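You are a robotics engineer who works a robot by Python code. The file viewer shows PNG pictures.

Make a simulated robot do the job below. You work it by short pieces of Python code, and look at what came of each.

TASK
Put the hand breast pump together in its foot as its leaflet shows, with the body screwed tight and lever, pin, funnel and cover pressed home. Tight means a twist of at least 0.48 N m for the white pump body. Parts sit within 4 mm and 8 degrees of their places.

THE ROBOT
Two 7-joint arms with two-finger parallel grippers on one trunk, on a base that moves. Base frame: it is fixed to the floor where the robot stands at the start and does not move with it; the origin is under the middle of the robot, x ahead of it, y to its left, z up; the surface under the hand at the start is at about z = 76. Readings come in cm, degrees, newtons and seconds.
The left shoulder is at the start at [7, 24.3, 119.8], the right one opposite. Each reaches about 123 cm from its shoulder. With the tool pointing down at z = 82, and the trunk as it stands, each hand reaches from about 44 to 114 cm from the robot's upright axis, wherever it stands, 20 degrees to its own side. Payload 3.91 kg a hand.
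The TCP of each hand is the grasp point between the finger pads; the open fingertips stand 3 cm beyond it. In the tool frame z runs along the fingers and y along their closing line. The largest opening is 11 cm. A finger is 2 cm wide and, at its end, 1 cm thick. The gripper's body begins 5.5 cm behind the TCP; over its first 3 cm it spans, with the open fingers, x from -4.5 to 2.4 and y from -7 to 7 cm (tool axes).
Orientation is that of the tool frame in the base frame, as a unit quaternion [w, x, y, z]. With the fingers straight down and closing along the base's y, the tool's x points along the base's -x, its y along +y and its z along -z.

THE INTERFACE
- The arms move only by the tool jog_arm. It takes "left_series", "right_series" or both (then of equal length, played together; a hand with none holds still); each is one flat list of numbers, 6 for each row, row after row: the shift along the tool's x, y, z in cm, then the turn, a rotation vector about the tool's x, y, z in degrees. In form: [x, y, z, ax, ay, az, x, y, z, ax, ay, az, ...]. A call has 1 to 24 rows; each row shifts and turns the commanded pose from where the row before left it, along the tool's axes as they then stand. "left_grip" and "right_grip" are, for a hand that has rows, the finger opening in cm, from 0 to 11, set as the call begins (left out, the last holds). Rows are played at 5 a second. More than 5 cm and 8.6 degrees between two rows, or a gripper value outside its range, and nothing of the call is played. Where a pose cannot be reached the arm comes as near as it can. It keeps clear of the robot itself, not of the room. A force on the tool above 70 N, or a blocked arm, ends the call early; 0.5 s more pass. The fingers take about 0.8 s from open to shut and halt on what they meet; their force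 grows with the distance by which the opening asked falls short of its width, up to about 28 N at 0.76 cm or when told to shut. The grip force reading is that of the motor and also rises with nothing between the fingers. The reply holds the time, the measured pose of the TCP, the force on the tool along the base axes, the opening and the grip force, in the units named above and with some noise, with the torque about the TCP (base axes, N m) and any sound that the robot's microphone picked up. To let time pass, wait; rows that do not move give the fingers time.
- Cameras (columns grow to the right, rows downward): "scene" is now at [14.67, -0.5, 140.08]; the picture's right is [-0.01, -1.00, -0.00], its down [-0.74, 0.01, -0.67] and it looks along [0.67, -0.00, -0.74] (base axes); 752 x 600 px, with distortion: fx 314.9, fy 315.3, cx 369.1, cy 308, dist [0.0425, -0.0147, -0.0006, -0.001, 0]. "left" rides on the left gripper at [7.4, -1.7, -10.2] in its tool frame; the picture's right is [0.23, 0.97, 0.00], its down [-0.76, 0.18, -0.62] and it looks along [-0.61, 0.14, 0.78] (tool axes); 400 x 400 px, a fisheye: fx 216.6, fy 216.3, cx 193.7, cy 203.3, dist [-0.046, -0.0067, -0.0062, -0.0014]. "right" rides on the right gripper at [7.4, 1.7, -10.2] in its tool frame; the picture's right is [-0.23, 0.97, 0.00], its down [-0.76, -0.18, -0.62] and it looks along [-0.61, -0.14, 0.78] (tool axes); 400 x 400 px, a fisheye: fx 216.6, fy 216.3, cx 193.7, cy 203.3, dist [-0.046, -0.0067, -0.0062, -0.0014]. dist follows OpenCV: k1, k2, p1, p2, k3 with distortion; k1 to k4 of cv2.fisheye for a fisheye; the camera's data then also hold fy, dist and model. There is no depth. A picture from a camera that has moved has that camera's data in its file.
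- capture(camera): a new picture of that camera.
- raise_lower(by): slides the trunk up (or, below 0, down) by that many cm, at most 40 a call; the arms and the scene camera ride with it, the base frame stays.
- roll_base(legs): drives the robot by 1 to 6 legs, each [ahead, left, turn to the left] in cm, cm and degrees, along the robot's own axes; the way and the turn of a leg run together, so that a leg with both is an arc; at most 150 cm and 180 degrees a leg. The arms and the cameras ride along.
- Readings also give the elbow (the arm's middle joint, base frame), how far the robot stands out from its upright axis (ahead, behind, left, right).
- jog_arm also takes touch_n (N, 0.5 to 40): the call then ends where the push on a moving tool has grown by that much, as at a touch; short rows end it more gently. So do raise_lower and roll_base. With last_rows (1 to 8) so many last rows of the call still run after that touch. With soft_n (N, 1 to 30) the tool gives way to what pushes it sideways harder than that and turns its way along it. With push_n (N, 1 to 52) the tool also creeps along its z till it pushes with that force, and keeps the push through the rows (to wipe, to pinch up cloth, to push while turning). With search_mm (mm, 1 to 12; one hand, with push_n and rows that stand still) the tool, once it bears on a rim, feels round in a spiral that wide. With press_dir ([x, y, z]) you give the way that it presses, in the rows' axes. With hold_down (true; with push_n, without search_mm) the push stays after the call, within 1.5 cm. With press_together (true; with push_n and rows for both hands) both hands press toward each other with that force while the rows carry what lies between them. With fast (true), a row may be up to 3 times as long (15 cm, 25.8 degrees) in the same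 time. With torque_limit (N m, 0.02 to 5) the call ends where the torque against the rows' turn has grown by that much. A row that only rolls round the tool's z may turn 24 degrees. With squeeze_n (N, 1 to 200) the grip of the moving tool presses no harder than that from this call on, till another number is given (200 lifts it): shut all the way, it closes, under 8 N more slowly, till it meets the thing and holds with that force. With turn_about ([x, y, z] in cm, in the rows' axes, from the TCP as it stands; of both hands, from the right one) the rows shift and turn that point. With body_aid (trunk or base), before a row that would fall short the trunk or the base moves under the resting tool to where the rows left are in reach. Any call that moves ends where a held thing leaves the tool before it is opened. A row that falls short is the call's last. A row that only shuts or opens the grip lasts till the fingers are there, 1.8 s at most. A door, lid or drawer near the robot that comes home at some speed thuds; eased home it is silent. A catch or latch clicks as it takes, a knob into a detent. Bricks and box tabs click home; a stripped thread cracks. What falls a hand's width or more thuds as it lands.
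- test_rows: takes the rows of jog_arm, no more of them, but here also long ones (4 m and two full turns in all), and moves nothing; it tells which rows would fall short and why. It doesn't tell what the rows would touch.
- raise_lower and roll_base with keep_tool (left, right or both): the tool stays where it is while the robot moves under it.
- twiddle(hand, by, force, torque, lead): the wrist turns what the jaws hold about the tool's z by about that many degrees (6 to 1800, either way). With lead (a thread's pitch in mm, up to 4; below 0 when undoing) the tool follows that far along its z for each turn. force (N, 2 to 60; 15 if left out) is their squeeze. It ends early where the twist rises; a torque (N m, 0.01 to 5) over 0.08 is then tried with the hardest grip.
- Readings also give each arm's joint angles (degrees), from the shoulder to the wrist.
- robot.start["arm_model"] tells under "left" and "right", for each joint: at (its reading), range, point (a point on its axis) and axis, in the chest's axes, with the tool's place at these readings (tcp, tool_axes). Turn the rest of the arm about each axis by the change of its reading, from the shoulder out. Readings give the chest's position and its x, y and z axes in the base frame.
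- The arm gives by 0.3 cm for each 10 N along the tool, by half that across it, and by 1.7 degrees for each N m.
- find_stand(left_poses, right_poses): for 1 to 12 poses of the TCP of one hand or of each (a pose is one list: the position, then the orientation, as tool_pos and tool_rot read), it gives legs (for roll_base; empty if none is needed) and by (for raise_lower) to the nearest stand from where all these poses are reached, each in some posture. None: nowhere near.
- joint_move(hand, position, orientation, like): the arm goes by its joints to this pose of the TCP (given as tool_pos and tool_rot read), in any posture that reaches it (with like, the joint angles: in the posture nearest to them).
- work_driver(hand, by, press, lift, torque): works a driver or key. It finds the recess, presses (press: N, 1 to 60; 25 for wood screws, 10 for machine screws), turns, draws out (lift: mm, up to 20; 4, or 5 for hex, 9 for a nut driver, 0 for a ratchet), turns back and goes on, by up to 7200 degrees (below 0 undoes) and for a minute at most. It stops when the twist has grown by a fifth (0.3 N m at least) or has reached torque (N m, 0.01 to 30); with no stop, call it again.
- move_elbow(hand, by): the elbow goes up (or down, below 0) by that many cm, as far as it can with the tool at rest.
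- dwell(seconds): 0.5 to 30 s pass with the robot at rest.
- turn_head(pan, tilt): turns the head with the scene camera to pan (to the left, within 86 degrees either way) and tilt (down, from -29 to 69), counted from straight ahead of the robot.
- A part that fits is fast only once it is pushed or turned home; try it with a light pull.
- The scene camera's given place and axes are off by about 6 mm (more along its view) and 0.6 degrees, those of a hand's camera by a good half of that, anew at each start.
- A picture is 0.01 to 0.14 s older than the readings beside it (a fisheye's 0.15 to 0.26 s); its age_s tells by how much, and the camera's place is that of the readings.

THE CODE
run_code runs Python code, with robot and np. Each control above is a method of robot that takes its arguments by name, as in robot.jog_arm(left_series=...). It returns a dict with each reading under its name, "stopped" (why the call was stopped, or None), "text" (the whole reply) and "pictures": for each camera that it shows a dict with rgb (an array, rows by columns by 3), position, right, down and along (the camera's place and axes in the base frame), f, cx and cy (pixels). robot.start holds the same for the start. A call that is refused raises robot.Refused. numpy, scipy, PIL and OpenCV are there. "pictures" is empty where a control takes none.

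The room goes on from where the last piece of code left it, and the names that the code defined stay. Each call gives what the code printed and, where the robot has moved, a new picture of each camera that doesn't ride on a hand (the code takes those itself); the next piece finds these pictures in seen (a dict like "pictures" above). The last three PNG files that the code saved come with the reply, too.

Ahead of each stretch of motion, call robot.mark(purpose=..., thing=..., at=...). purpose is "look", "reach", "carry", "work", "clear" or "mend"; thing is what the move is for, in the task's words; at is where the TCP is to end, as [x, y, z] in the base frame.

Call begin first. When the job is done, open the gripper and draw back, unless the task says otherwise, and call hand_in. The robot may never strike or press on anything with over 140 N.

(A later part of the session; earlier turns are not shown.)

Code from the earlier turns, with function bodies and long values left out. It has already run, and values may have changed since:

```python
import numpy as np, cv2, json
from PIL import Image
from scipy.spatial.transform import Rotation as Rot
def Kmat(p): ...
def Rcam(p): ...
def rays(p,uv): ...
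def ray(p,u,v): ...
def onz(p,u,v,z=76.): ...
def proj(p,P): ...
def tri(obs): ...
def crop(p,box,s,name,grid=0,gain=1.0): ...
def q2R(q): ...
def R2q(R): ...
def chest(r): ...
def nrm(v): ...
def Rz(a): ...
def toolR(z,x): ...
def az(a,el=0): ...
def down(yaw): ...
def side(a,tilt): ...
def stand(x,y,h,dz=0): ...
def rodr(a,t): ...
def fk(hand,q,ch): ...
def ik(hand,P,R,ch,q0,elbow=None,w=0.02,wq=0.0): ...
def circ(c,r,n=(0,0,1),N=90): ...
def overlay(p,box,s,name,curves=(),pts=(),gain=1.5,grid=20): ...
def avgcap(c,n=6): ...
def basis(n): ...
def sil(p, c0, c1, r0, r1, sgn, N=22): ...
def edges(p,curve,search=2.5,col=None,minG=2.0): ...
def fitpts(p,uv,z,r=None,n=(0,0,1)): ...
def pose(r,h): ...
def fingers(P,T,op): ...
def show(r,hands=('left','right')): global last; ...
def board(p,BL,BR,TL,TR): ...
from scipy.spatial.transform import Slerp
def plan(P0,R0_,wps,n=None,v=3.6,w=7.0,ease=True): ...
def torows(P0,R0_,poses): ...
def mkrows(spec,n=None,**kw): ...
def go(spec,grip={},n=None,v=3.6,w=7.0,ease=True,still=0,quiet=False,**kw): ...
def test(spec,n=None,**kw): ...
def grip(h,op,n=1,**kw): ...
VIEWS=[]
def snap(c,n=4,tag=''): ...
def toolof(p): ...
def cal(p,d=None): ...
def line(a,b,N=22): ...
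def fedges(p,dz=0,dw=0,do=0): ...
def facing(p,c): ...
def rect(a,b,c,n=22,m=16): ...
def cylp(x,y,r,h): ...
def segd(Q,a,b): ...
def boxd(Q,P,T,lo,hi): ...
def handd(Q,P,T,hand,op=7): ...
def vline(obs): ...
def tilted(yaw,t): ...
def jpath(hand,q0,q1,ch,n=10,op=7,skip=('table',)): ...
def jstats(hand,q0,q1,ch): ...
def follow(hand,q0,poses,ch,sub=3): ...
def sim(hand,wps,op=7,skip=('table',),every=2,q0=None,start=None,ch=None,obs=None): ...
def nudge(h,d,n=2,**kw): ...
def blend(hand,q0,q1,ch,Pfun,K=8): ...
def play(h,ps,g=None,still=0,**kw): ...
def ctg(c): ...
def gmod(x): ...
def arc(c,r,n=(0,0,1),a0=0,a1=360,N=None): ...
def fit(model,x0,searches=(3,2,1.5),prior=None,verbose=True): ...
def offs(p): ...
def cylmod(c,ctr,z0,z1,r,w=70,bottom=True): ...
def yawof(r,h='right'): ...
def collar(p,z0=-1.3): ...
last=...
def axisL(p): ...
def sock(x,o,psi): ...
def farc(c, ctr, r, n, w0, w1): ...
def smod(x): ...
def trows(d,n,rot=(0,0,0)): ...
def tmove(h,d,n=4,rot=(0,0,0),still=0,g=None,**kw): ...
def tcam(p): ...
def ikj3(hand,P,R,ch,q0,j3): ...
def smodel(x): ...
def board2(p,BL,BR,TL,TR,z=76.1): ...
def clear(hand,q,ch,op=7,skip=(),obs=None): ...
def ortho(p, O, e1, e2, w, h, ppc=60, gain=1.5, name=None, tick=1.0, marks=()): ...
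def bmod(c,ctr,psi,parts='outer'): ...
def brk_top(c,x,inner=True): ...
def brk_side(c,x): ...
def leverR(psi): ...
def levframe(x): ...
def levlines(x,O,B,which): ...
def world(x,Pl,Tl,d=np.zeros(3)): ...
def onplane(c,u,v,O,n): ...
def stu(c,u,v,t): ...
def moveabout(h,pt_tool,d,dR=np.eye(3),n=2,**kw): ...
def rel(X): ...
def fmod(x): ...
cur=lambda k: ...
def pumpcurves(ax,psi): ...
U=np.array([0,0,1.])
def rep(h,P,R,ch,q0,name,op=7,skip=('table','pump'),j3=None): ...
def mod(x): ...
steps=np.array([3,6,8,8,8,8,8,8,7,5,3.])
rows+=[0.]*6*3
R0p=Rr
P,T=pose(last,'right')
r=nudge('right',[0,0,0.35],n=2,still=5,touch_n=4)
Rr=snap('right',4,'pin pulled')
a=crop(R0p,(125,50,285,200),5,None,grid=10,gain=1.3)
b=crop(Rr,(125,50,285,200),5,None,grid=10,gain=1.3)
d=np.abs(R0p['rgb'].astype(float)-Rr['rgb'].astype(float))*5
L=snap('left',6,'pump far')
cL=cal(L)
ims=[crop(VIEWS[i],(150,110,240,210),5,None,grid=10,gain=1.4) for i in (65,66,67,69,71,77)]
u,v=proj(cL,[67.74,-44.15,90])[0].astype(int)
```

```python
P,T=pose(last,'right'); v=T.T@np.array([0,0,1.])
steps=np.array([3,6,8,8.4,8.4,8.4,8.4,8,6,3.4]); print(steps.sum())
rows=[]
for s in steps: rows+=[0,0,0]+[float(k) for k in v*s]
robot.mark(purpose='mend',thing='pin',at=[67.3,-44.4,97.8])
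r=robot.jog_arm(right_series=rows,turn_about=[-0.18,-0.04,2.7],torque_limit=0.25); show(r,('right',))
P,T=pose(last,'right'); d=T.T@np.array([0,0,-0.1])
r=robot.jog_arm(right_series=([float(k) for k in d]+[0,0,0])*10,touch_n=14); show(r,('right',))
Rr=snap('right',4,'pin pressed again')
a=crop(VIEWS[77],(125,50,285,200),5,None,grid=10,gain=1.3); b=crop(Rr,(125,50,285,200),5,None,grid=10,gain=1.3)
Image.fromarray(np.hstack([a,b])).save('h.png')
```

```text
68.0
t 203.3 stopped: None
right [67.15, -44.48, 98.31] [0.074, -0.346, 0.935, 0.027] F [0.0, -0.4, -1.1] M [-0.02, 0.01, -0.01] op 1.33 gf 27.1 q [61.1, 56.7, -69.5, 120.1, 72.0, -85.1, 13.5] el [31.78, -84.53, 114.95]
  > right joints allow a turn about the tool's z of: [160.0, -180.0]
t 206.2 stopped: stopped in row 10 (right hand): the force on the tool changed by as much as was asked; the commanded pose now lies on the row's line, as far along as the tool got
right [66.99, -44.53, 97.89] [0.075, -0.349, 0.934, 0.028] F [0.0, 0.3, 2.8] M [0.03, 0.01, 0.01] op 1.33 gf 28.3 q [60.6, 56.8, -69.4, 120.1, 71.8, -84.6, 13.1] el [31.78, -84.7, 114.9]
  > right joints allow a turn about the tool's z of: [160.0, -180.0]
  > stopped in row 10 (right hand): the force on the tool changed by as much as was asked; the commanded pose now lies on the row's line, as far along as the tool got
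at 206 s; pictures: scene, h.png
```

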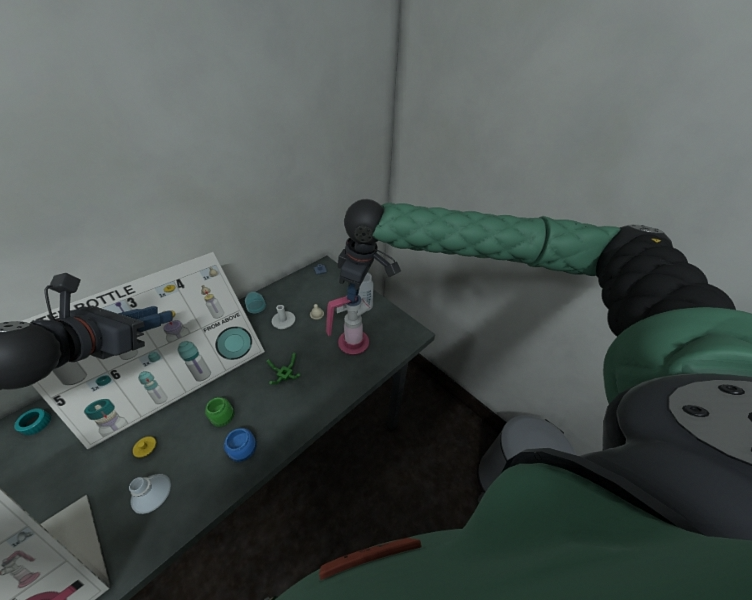

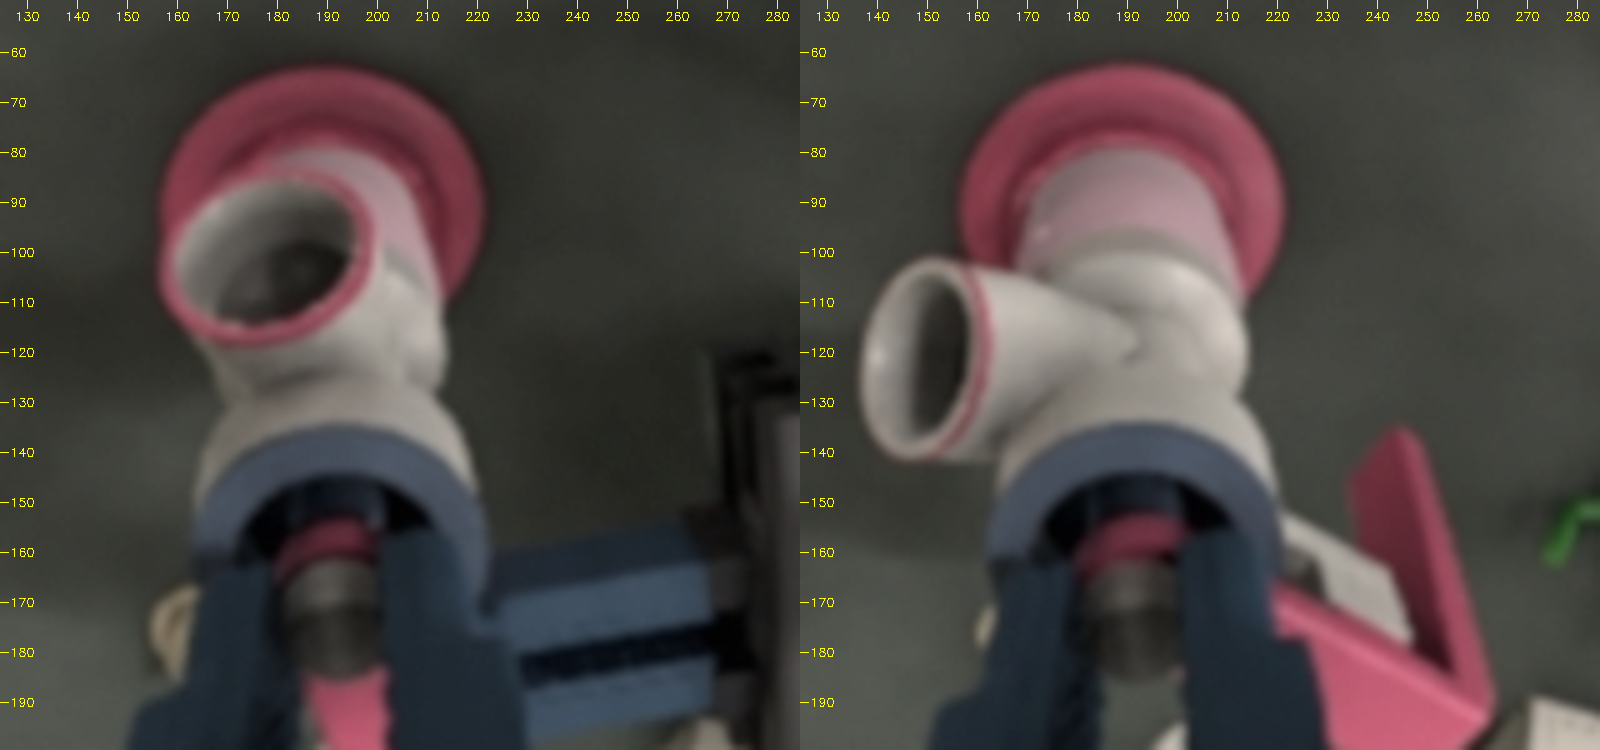

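```python
R0p=Rr
P,T=pose(last,'right')
robot.mark(purpose='mend',thing='pin',at=[float(k) for k in P+0.9*U])
r=nudge('right',[0,0,0.95],n=3,still=5,touch_n=7)
Rr=snap('right',4,'pin pulled 2')
a=crop(R0p,(125,50,285,200),5,None,grid=10,gain=1.3); b=crop(Rr,(125,50,285,200),5,None,grid=10,gain=1.3)
Image.fromarray(np.hstack([a,b])).save('h.png')
L2=snap('left',6,'pump far 2')
Image.fromarray(np.hstack([crop(p,(275,85,365,180),8,None,grid=10,gain=1.4) for p in (L,L2)])).save('t.png')
```

```text
t 207.9 stopped: None
right [67.02, -44.53, 98.81] [0.075, -0.349, 0.934, 0.028] F [0.1, 0.3, -0.8] M [-0.03, 0.03, -0.03] op 1.33 gf 27.9 q [61.1, 56.9, -69.0, 120.4, 72.3, -85.3, 13.2] el [31.73, -84.55, 115.16]
  > left_mean force: [-0.01, 0.14, 0.07]
  > right_mean force: [0.15, 0.04, -1.01]
  > right joints allow a turn about the tool's z of: [160.0, -180.0]
at 208 s; pictures: scene, h.png, t.png
```

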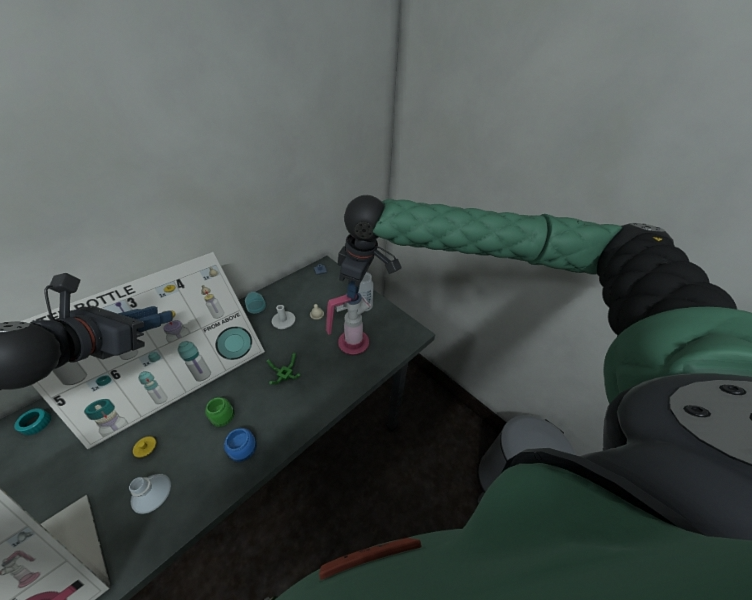

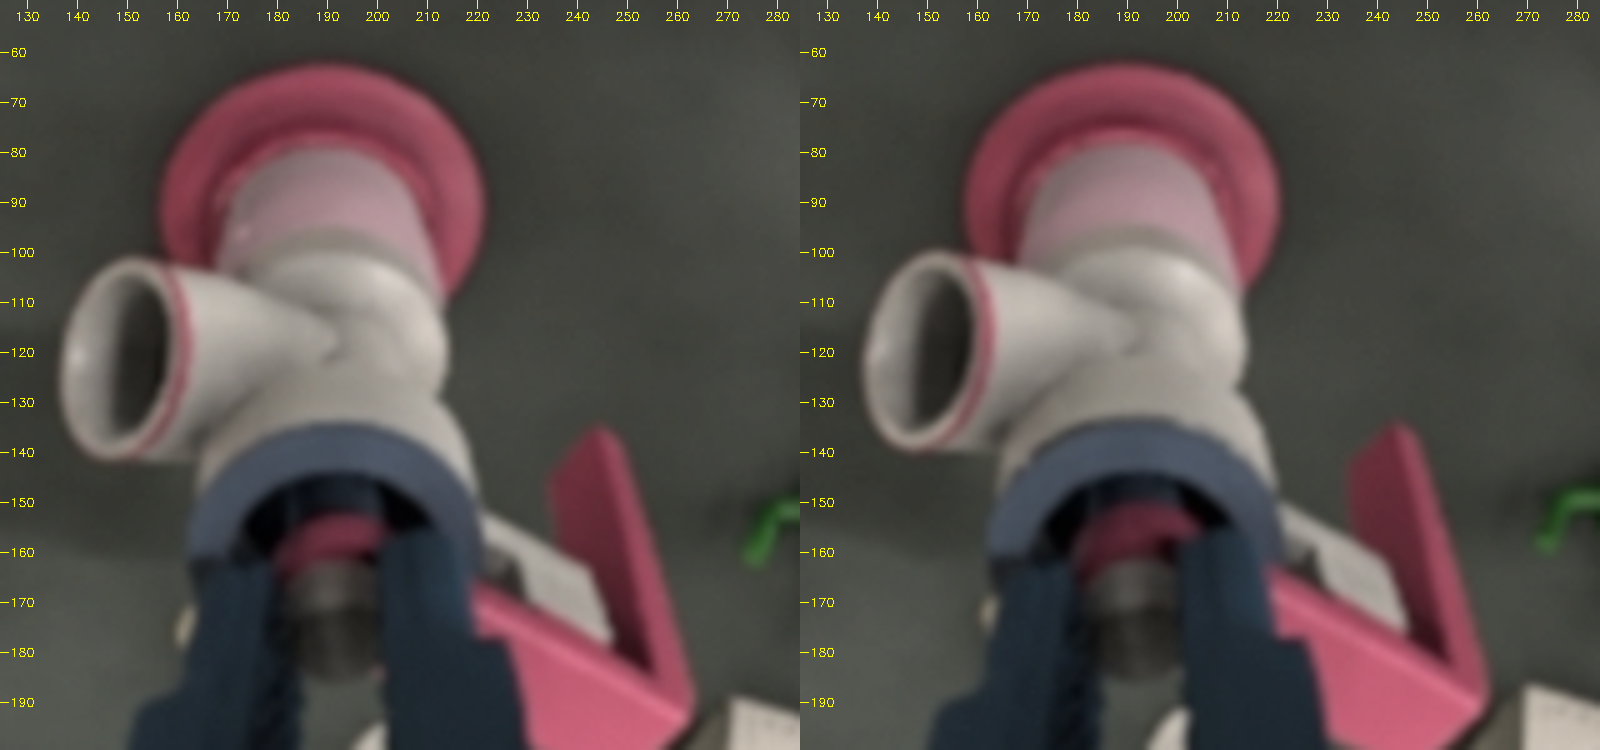

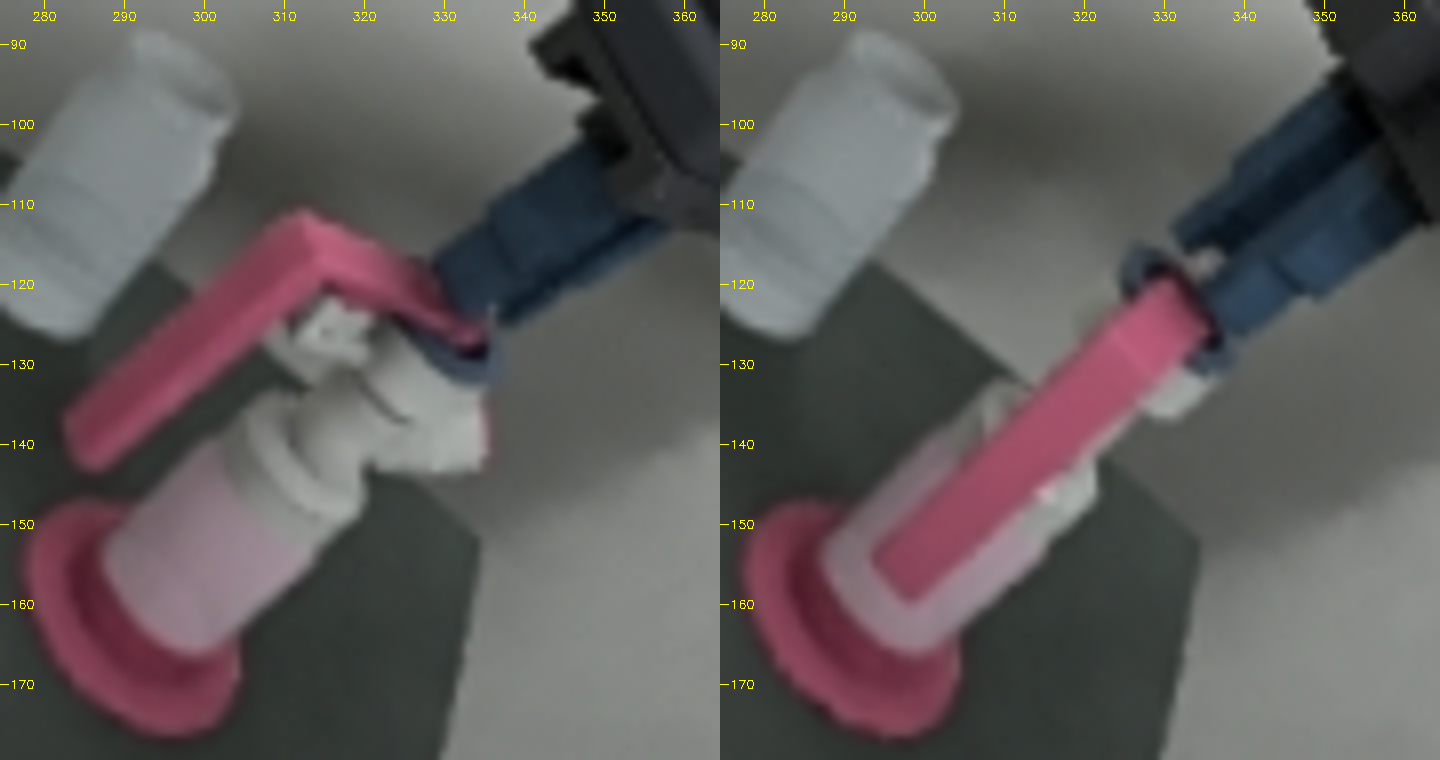

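```python
P,T=pose(last,'right')
robot.mark(purpose='carry',thing='pump',at=[float(k) for k in P-0.75*U])
r=nudge('right',[0,0,-0.75],n=3,still=3)
Rr=snap('right',4,'pump down'); cR=cal(Rr)
best=None
def mod(x):
    a=np.array([x[0],x[1],0.]); top=a+np.array([x[3],x[4],0.])
    e=a+(top-a)*0.84+4.08*az(x[2])+90.74*U
    return [(cR,farc(cR,top+93.45*U,2.25,U,-65,65)),(cR,farc(cR,a+76.4*U,4.59,U,-90,90)),(cR,arc(e,1.65,az(x[2],35)))]
x=fit(mod,[67.75,-44.15,272,0,0],searches=(4,3,2,1.5))
overlay(cR,(125,50,285,200),6,'h.png',[m[1] for m in mod(x)],gain=1.3)
print(offs(Rr).round(2),yawof(last))
```

```text
t 209.4 stopped: None
right [67.02, -44.46, 98.09] [0.075, -0.349, 0.934, 0.028] F [0.8, 0.1, 0.3] M [0.0, -0.03, 0.01] op 1.33 gf 28.4 q [60.6, 56.9, -69.2, 120.2, 71.8, -84.8, 13.0] el [31.83, -84.91, 115.03]
  > left_mean force: [-0.11, 0.03, -0.13]
  > right_mean force: [0.14, -0.04, -0.12]
  > right joints allow a turn about the tool's z of: [160.0, -180.0]
fit [ 67.65 -44.01 267.84  -0.1   -0.14] rms 0.59 n [23, 36, 56]
[-0.02  0.07  0.12] 40.97779181871885
at 209 s; pictures: scene, h.png
```

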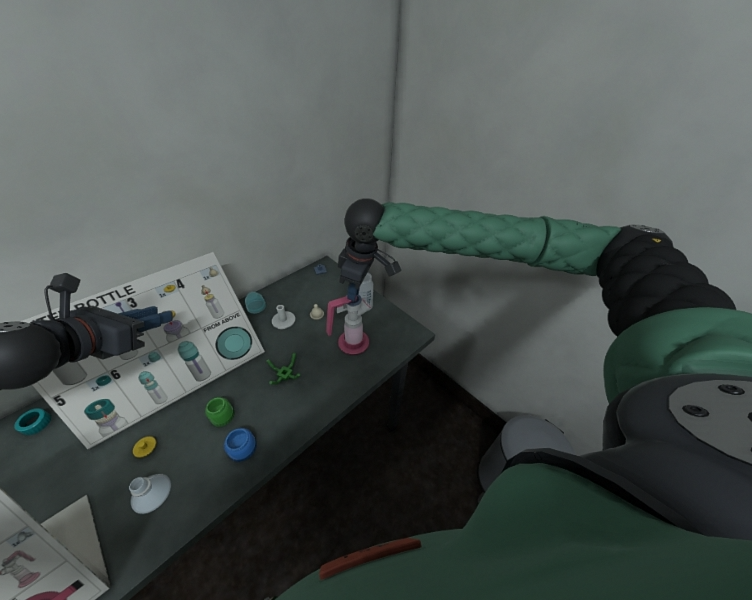

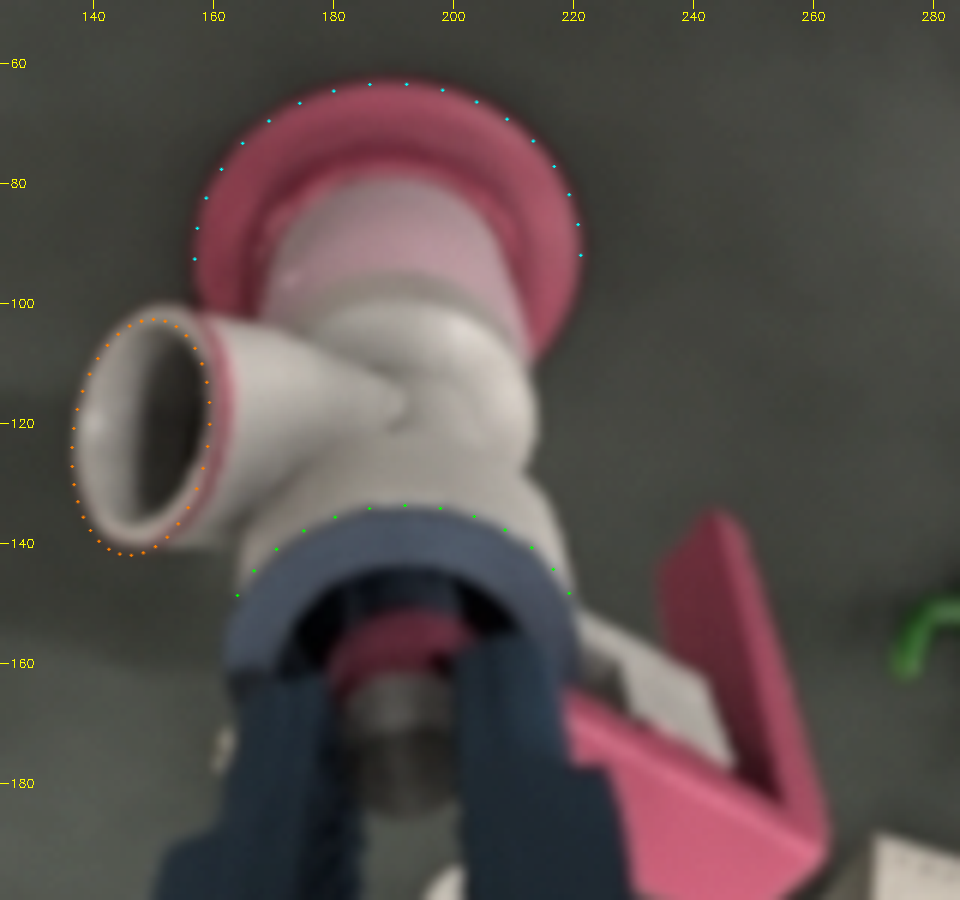

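```python
P,T=pose(last,'right')
Pc=np.array([67.62,-44.0,94.4]); Rc=down(68)
mid=Slerp([0,1],Rot.from_matrix([T,Rc]))(0.75).as_matrix()
ps=[(P,T),(P+0.15*U,T)]+plan(P+0.15*U,T,[(np.array([67.5,-44.12,98.2]),mid),(Pc,Rc)],n=8)
robot.mark(purpose='reach',thing='white pump body',at=[float(k) for k in Pc])
r=play('right',ps,g=6.2,still=2,touch_n=6)
Rr=snap('right',4,'round cup'); crop(Rr,(100,50,300,250),4,'h.png',grid=20,gain=1.3)
```

```text
t 213.4 stopped: None
right [67.79, -44.04, 94.43] [0.0, -0.558, 0.83, 0.001] F [0.6, 0.1, -0.1] M [0.01, -0.03, -0.01] op 6.28 gf 0.0 q [62.4, 52.7, -74.1, 115.5, 72.1, -91.0, -13.4] el [35.01, -82.63, 114.28]
  > left_mean force: [-0.13, -0.04, 0.16]
  > right_mean force: [0.18, -0.65, -0.03]
  > right joints allow a turn about the tool's z of: [200.0, -160.0]
at 213 s; pictures: scene, h.png
```

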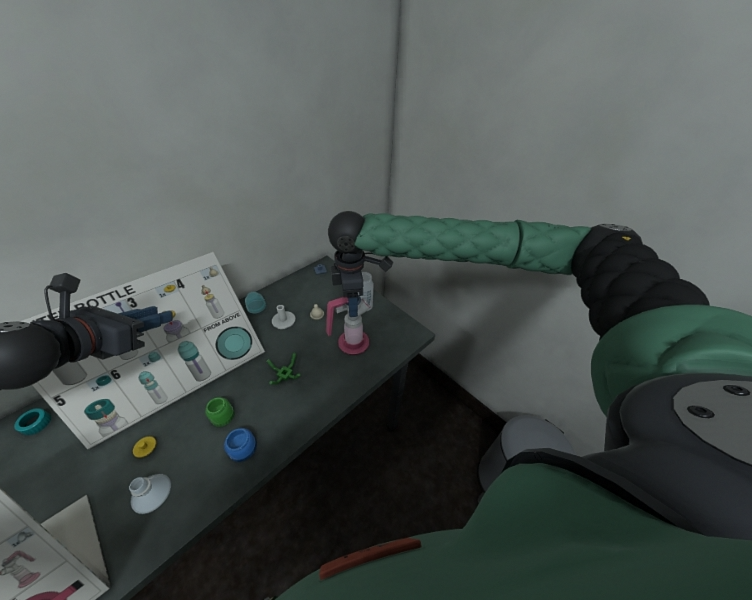

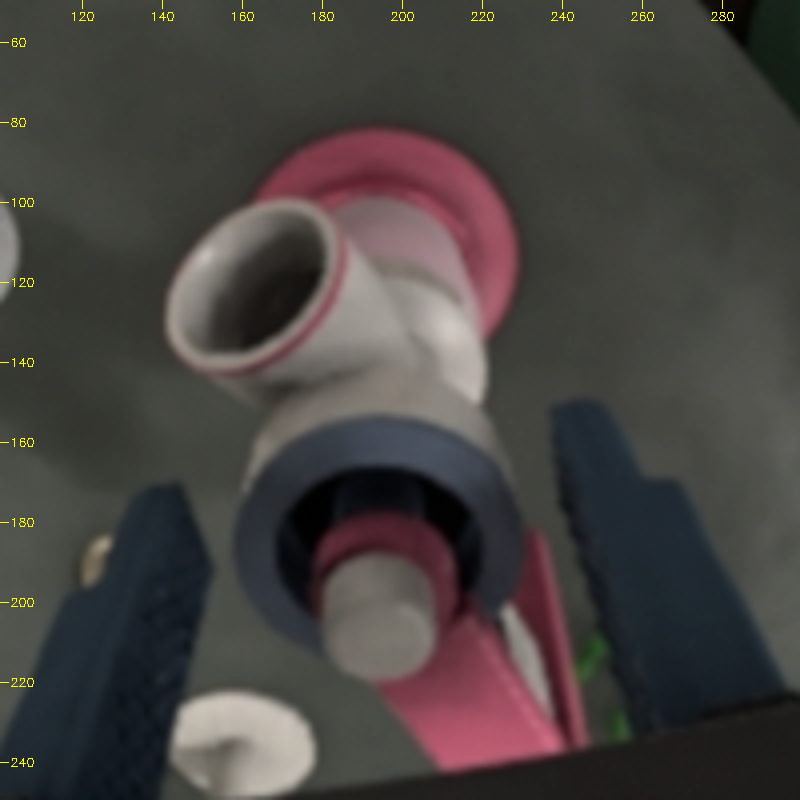

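```python
cR=cal(Rr); x=fit(mod,[67.7,-44.05,266,0,0],searches=(4,3,2,1.5))
P,T=toolof(Rr); ct=T.T@(np.array([x[0]+x[3],x[1]+x[4],92.5])-P); print('cup in tool',ct.round(2))
ang=x[2]-155
P,T=pose(last,'right')
robot.mark(purpose='work',thing='white pump body',at=[float(k) for k in P])
r=tmove('right',[float(ct[0]),float(ct[1]),0],n=1,still=5,g=0,squeeze_n=12)
w=np.array([0.4,0.8,1,1,1,1,1,0.8,0.4]); w=w/w.sum()*ang
rows=[]
for s in w: rows+=[0,0,0,0,0,float(s)]
r=robot.jog_arm(right_series=rows+[0.]*12,torque_limit=0.3); show(r,('right',)); print(yawof(r))
Rr=snap('right',4,'turned to 155'); cR=cal(Rr)
x=fit(mod,[67.7,-44.05,155,0,0],searches=(4,3,2,1.5))
overlay(cR,(100,50,300,250),4,'h.png',[m[1] for m in mod(x)],gain=1.3)
```

```text
fit [ 67.71 -43.99 266.09  -0.06  -0.  ] rms 0.36 n [24, 34, 54]
cup in tool [0.03 0.14 1.95]
t 214.9 stopped: None
right [67.59, -43.93, 94.35] [-0.003, -0.558, 0.83, -0.002] F [0.9, -0.1, 0.2] M [0.0, -0.05, 0.01] op 4.3 gf 10.2 q [62.4, 52.7, -74.2, 115.8, 71.9, -91.2, -13.2] el [34.83, -82.32, 114.32]
  > left_mean force: [-0.12, -0.24, -0.02]
  > right_mean force: [0.05, 0.05, -0.13]
  > right joints allow a turn about the tool's z of: [190.0, -160.0]
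t 217.2 stopped: None
right [67.52, -44.14, 94.37] [-0.001, 0.37, 0.929, -0.002] F [-0.8, -0.3, 1.3] M [0.0, -0.07, 0.03] op 4.3 gf 10.8 q [54.7, 51.2, -64.5, 115.8, 69.1, -96.1, 96.1] el [33.72, -81.64, 110.15]
  > left_mean force: [0.44, -0.08, 0.05]
  > right_mean force: [0.56, -0.04, 1.29]
  > right joints allow a turn about the tool's z of: [80.0, -270.0]
-43.43262920059
fit [ 67.68 -44.08 155.02  -0.2    0.04] rms 0.3 n [25, 31, 72]
at 217 s; pictures: scene, h.png
```

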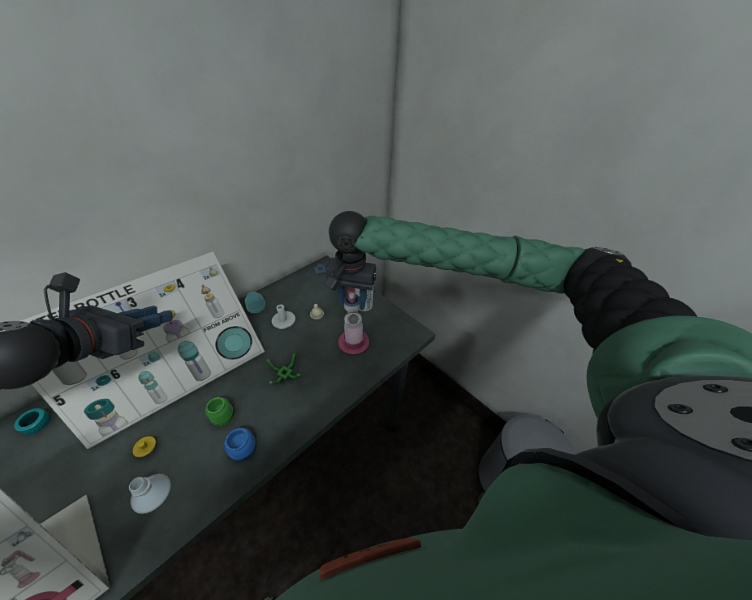

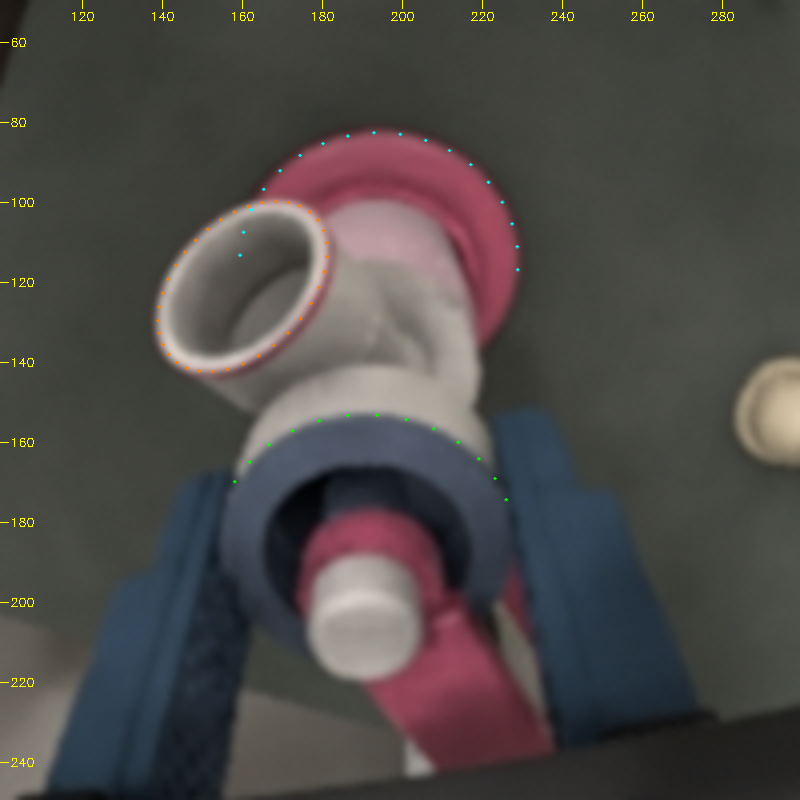

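```python
P,T=pose(last,'right')
robot.mark(purpose='clear',thing='white pump body',at=[float(k) for k in P+16*U])
r=grip('right',5.8,squeeze_n=200)
r=robot.raise_lower(by=16); show(r)
S=snap('scene',4,'trunk up'); cS=cal(S)
Fp=np.array([54.28,10.3,83.7]); Rf=down(0)
wps=[(np.array([58,-30,104.]),down(-28)),(np.array([53,-8,96.]),down(-8)),(Fp+[-0.3,-1.2,6.0],Rf)]
q=sim('right',wps,op=5,every=3)
test({'right':wps})
def funm(c,x,y):
    o=np.array([x,y,0.]); return [arc(o+76.1*U,3.59),arc(o+82.1*U,1.21),arc(o+80.5*U,1.65)]
u,v=proj(cS,[54.28,10.3,79])[0].astype(int)
overlay(cS,(u-30,v-30,u+30,v+30),12,'h.png',funm(cS,54.28,10.3),gain=1.2)
```

```text
t 217.8 stopped: None
right [67.47, -44.02, 94.33] [-0.001, 0.37, 0.929, -0.002] F [-0.5, -0.3, -0.7] M [0.0, -0.03, 0.03] op 5.82 gf 0.0 q [54.8, 51.1, -64.6, 115.8, 69.1, -96.2, 96.2] el [33.82, -81.73, 109.86]
  > left_mean force: [0.05, 0.01, -0.43]
  > right_mean force: [0.15, -0.21, 0.55]
  > right joints allow a turn about the tool's z of: [80.0, -270.0]
t 220.4 stopped: None
left [72.1, -3.1, 121.08] [0.211, 0.785, -0.366, 0.453] F [-0.5, 0.9, 0.4] M [0.0, -0.01, -0.01] op 2.57 gf 0.0 q [110.0, 59.4, -133.4, 130.6, 5.2, -23.0, -93.0] el [45.68, 51.71, 153.72]
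right [67.53, -44.03, 110.29] [-0.001, 0.37, 0.929, -0.002] F [0.4, 0.3, 0.4] M [-0.01, 0.02, -0.02] op 5.82 gf 0.0 q [54.8, 51.3, -65.0, 115.8, 69.1, -95.8, 96.3] el [33.72, -81.58, 126.14]
   0 [ 67. -43. 110.] [ 54.  51. -66. 115.  69. -95.  95.] err 0.0 el [ 34. -81. 126.] [(11.8, 'pump', 'hand'), (16.9, 'rightwall', 'upper')]
   3 [ 61. -35. 106.] [ 52.  47. -70. 122.  64. -95.  97.] err 0.0 el [ 35. -78. 122.] [(12.4, 'pump', 'hand'), (19.0, 'rightwall', 'upper')]
   6 [ 57. -27. 103.] [ 50.  39. -75. 123.  58. -96.  97.] err 0.0 el [ 38. -73. 119.] [(16.6, 'pump', 'hand'), (19.5, 'spider', 'hand')]
   9 [ 54. -18.  99.] [ 49.  30. -80. 121.  54. -97.  96.] err 0.0 el [ 42. -66. 115.] [(14.5, 'bluejar', 'hand'), (17.3, 'greenjar', 'hand')]
   12 [53. -8. 96.] [ 49.  20. -85. 114.  51. -96.  92.] err 0.0 el [ 45. -57. 112.] [(10.5, 'bluejar', 'hand'), (13.6, 'greenjar', 'hand')]
   15 [53.  1. 93.] [ 48.  10. -88. 104.  49. -94.  90.] err 0.0 el [ 47. -48. 110.] [(7.1, 'bluejar', 'hand'), (11.7, 'pumpleaf', 'hand')]
   18 [54.  9. 90.] [ 48.   2. -90.  94.  48. -92.  86.] err 0.0 el [ 48. -41. 110.] [(3.7, 'pumpleaf', 'hand'), (9.4, 'bluejar', 'hand')]
19 rows; every row is in reach
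at 220 s; pictures: scene, h.png
```

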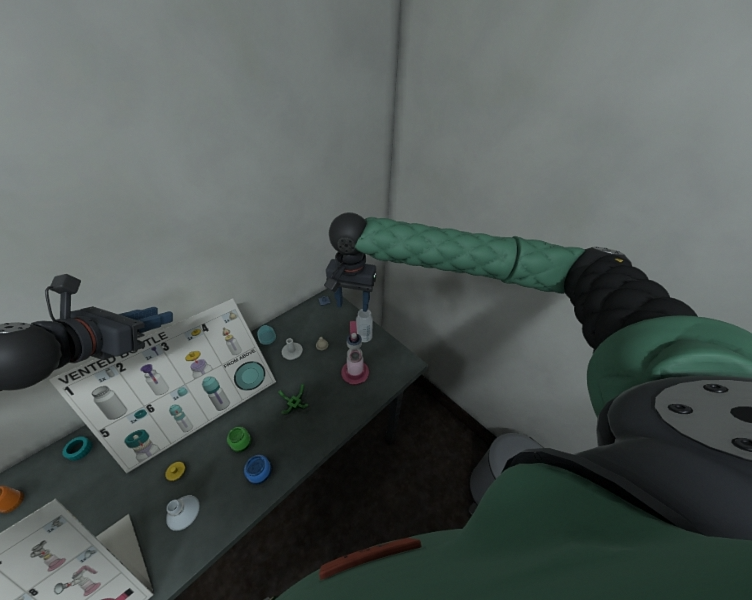

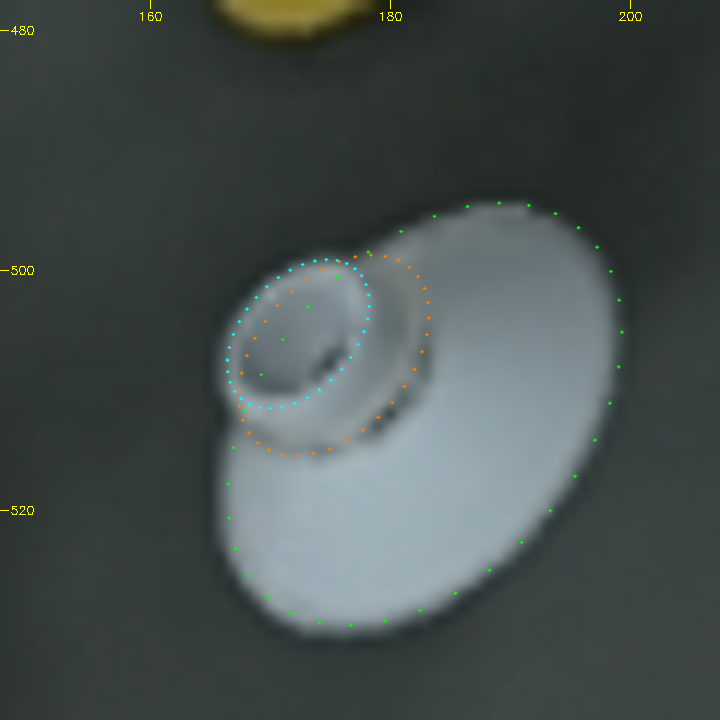

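```python
robot.mark(purpose='reach',thing='funnel',at=[54.2,10.3,83.7])
r=go({'right':wps},grip={'right':4.4},still=4)
Rr=snap('right',4,'over funnel'); cR=cal(Rr)
def fm(x):
    o=np.array([x[0],x[1],0.]); return [(cR,farc(cR,o+76.1*U,x[2],U,-110,110)),(cR,farc(cR,o+x[3]*U,1.21,U,100,260))]
x=fit(fm,[54.2,10.35,3.59,82.1],searches=(4,3,2))
Image.fromarray(np.hstack([overlay(cR,(0,0,400,400),2,None,funm(cR,x[0],x[1]),gain=1.3,grid=50),overlay(cR,(130,70,230,170),8,None,funm(cR,x[0],x[1]),gain=1.3)])).save('h.png'); print(offs(Rr).round(2))
```

```text
t 225.5 stopped: None
right [53.92, 9.09, 89.85] [0.002, -0.002, 1.0, 0.003] F [-0.2, -0.6, 0.5] M [-0.02, 0.0, 0.0] op 4.39 gf 0.0 q [47.9, 2.4, -89.8, 96.3, 47.3, -92.3, 86.7] el [47.49, -41.15, 109.52]
  > left_mean force: [-0.02, 0.06, -0.12]
  > right_mean force: [0.16, 0.18, -0.16]
  > right joints allow a turn about the tool's z of: [110.0, -270.0]
fit [54.14 10.32  3.57 82.11] rms 0.16 n [44, 32]
[0.12 0.06 0.08]
at 226 s; pictures: scene, h.png
```

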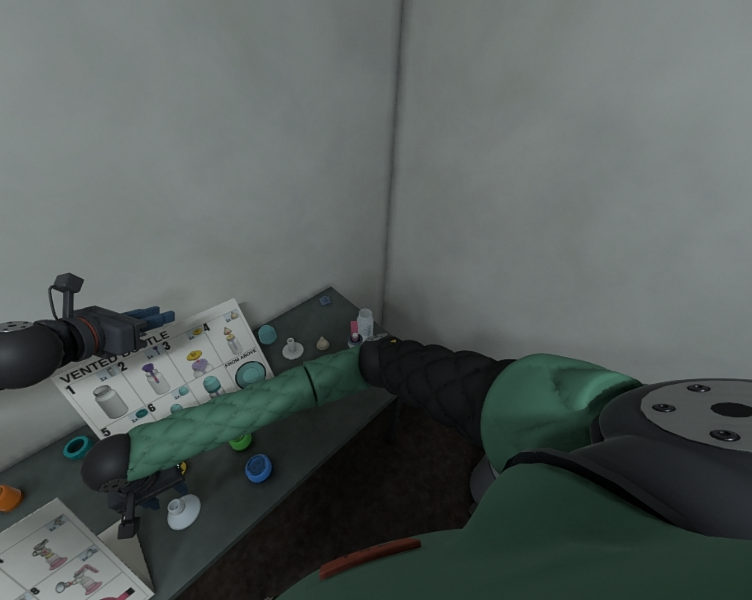

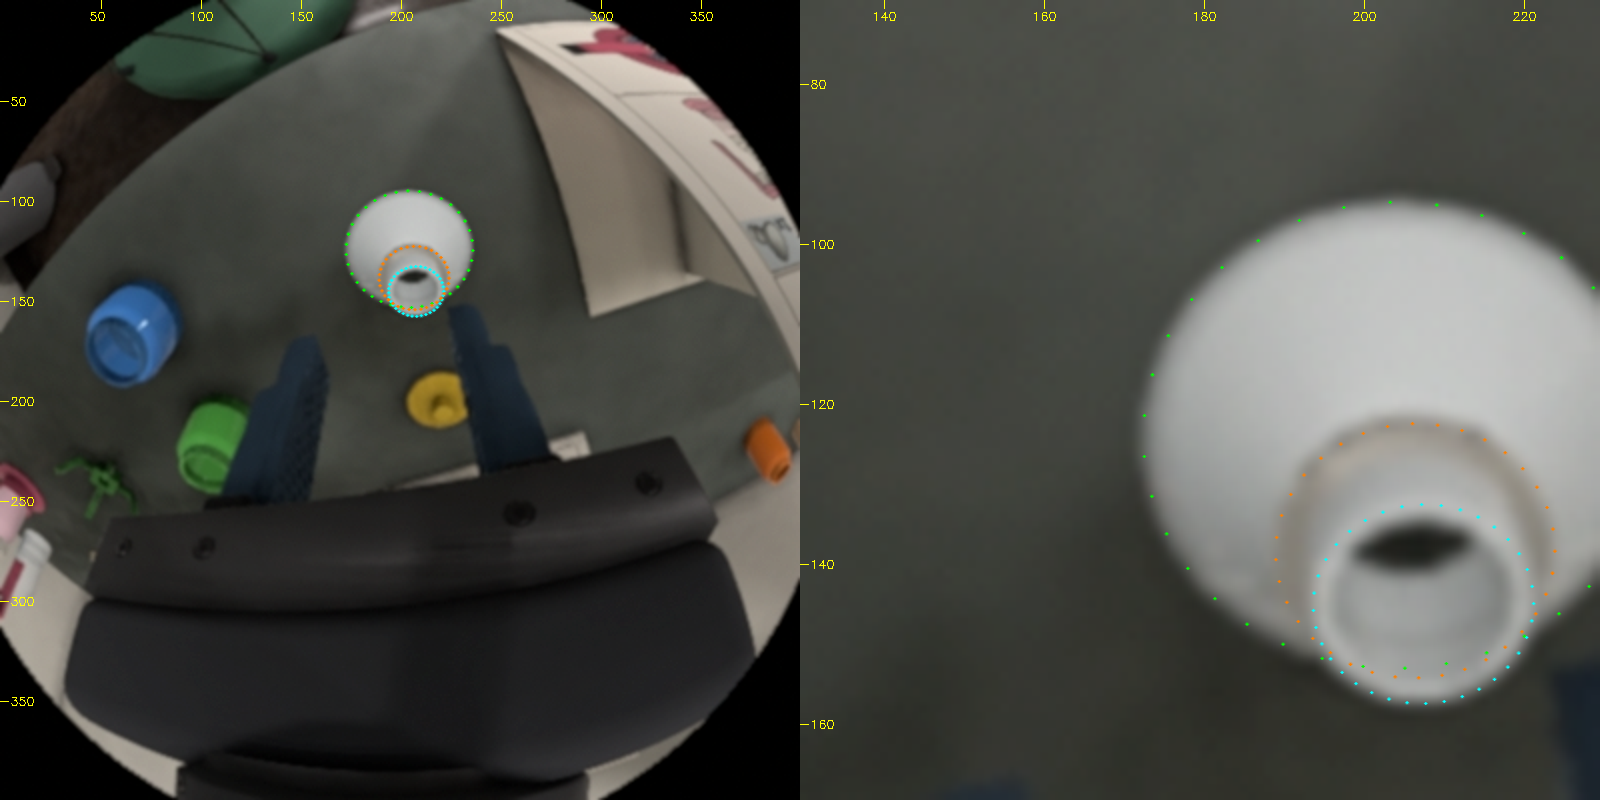

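```python
Pg=np.array([x[0],x[1],83.72])+offs(Rr)
r=go({'right':[(Pg+[0,-0.15,2.5],down(0)),(Pg,down(0))]},n=5,touch_n=5)
if not r['stopped']:
    r=grip('right',0,n=5,squeeze_n=22)
Rr=snap('right',4,'funnel gripped'); cR=cal(Rr)
x=fit(fm,[54.14,10.32,3.57,82.1],searches=(4,3,2))
overlay(cR,(130,100,260,220),7,'h.png',funm(cR,x[0],x[1]),gain=1.3)
P,T=toolof(Rr); fR=T.T@(np.array([x[0],x[1],76.0])-P); fRa=T.T@U; print('rim centre in right tool',fR.round(2),fRa.round(3))
```

```text
t 228.5 stopped: None
right [54.07, 10.29, 83.78] [-0.002, -0.002, 1.0, -0.001] F [-1.0, 0.2, -0.9] M [-0.01, -0.01, 0.04] op 4.39 gf 0.1 q [45.7, 0.6, -92.0, 89.4, 45.3, -87.7, 84.5] el [45.92, -39.54, 107.88]
  > right joints allow a turn about the tool's z of: [110.0, -270.0]
t 230.5 stopped: None
right [54.19, 10.2, 83.87] [-0.001, -0.002, 1.0, -0.005] F [-0.6, -0.1, 1.2] M [0.06, 0.08, 0.05] op 2.51 gf 22.0 q [45.7, 0.4, -92.0, 89.2, 45.3, -88.0, 84.5] el [45.99, -39.27, 107.83]
  > left_mean force: [0.05, -0.04, 0.15]
  > right_mean force: [-0.22, -0.2, 1.14]
  > right joints allow a turn about the tool's z of: [110.0, -270.0]
fit [54.17 10.28  3.57 82.  ] rms 0.35 n [44, 32]
rim centre in right tool [0.01 0.03 7.69] [ 0.003 -0.01  -1.   ]
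at 231 s; pictures: scene, h.png
```

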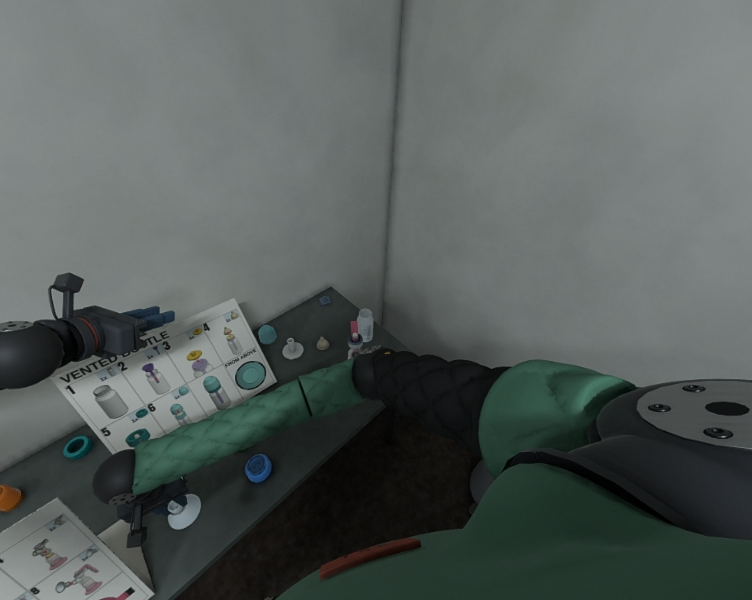

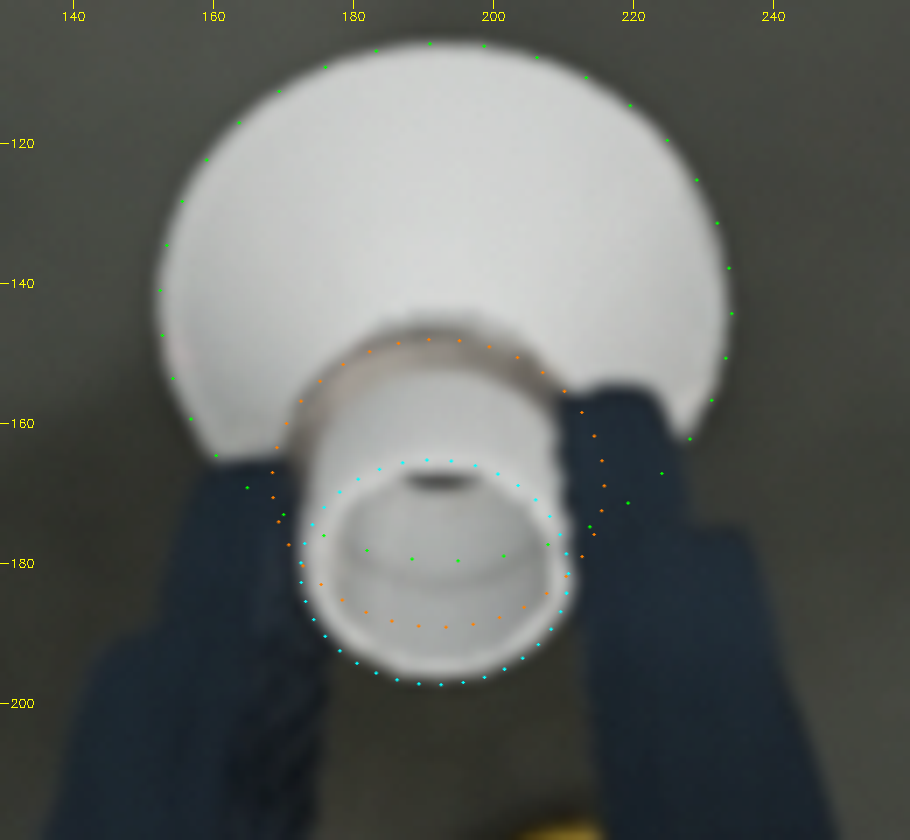

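```python
Hh=np.array([62,-15,113.]); zR=az(130,0); RL=side(-50,30)
P,T=pose(last,'right')
Rh=Rot.from_rotvec(np.radians(90)*nrm(np.cross([0,0,-1.],zR))).as_matrix()@down(15)
Rm=Slerp([0,1],Rot.from_matrix([T,Rh]))
wR=[(P+[0,-0.8,4],T),(np.array([57,-3,99.]),Rm(0.35).as_matrix()),(Hh-7.65*zR,Rh)]
PL=Hh-7.0*RL[:,2]; wL=[(PL,RL)]
sim('right',wR,op=2.5,every=3); sim('left',wL,op=9,every=3)
rows,pl=mkrows({'right':wR,'left':wL})
# funnel to left hand distance on the way
print([round(float(handd(arc(p+7.65*R[:,2],3.6,R[:,2]),a,b,'left',9.4).min()),1) for (p,R),(a,b) in zip(pl['right'],pl['left'])])
test({'right':wR,'left':wL})
```

```text
0 [54. 10. 85.] [ 46.   1. -91.  90.  46. -89.  84.] err 0.0 el [ 47. -39. 109.] [(2.4, 'pumpleaf', 'hand'), (10.5, 'bluejar', 'hand')]
   3 [55.  5. 94.] [ 47.  10. -82. 101.  58. -86.  78.] err 0.0 el [ 46. -48. 110.] [(9.5, 'bluejar', 'hand'), (10.0, 'pumpleaf', 'hand')]
   6 [ 57.  -4. 100.] [ 44.  21. -71. 106.  77. -80.  64.] err 0.0 el [ 43. -58. 110.] [(13.1, 'bluejar', 'hand'), (14.4, 'greenjar', 'hand')]
   9 [ 60. -10. 105.] [ 41.  26. -61. 104.  99. -81.  49.] err 0.0 el [ 39. -62. 110.] [(17.8, 'pump', 'fore'), (18.7, 'bluejar', 'hand')]
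   12 [ 64. -17. 110.] [ 38.  27. -52.  97. 120. -88.  38.] err 0.0 el [ 37. -63. 109.] [(14.6, 'pump', 'fore'), (19.9, 'ventleaf', 'hand')]
   15 [ 67. -21. 113.] [ 37.  26. -46.  90. 134. -95.  34.] err 0.0 el [ 37. -62. 108.] [(12.1, 'pump', 'fore'), (18.7, 'ventleaf', 'hand')]
   0 [ 71.  -4. 121.] [ 108.   58. -133.  130.    5.  -24.  -92.] err 0.0 el [ 47.  52. 153.] [(20.9, 'backwall', 'hand'), (21.1, 'ventleaf', 'hand')]
   3 [ 64.  -7. 118.] [ 101.   56. -129.  137.   -1.  -35.  -90.] err 0.0 el [ 49.  50. 150.] [(23.0, 'pumpleaf', 'hand'), (25.2, 'ventleaf', 'hand')]
   6 [ 58. -10. 116.] [  95.   52. -128.  142.   -5.  -45.  -88.] err 0.0 el [ 52.  48. 146.] [(23.4, 'pumpleaf', 'hand'), (28.1, 'backwall', 'upper')]
[43.4, 39.9, 37.2, 34.3, 31.0, 27.4, 23.8, 20.3, 16.8, 13.5, 10.6, 8.4, 4.9, 2.1, 2.8, 3.5]
16 rows; left hand would fall short: row 7 (row 7: the arm would meet the other arm; short by 0.4 cm and 0.0 degrees; another posture of the arm reaches the last pose; with body_aid the robot looks for a place from which the rows are in reach)
right hand would fall short: row 7 (row 7: the arm would meet the other arm; short by 1.2 cm and 2.0 degrees; another posture of the arm reaches the last pose; with body_aid the robot looks for a place from which the rows are in reach)
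at 231 s; pictures: scene
```

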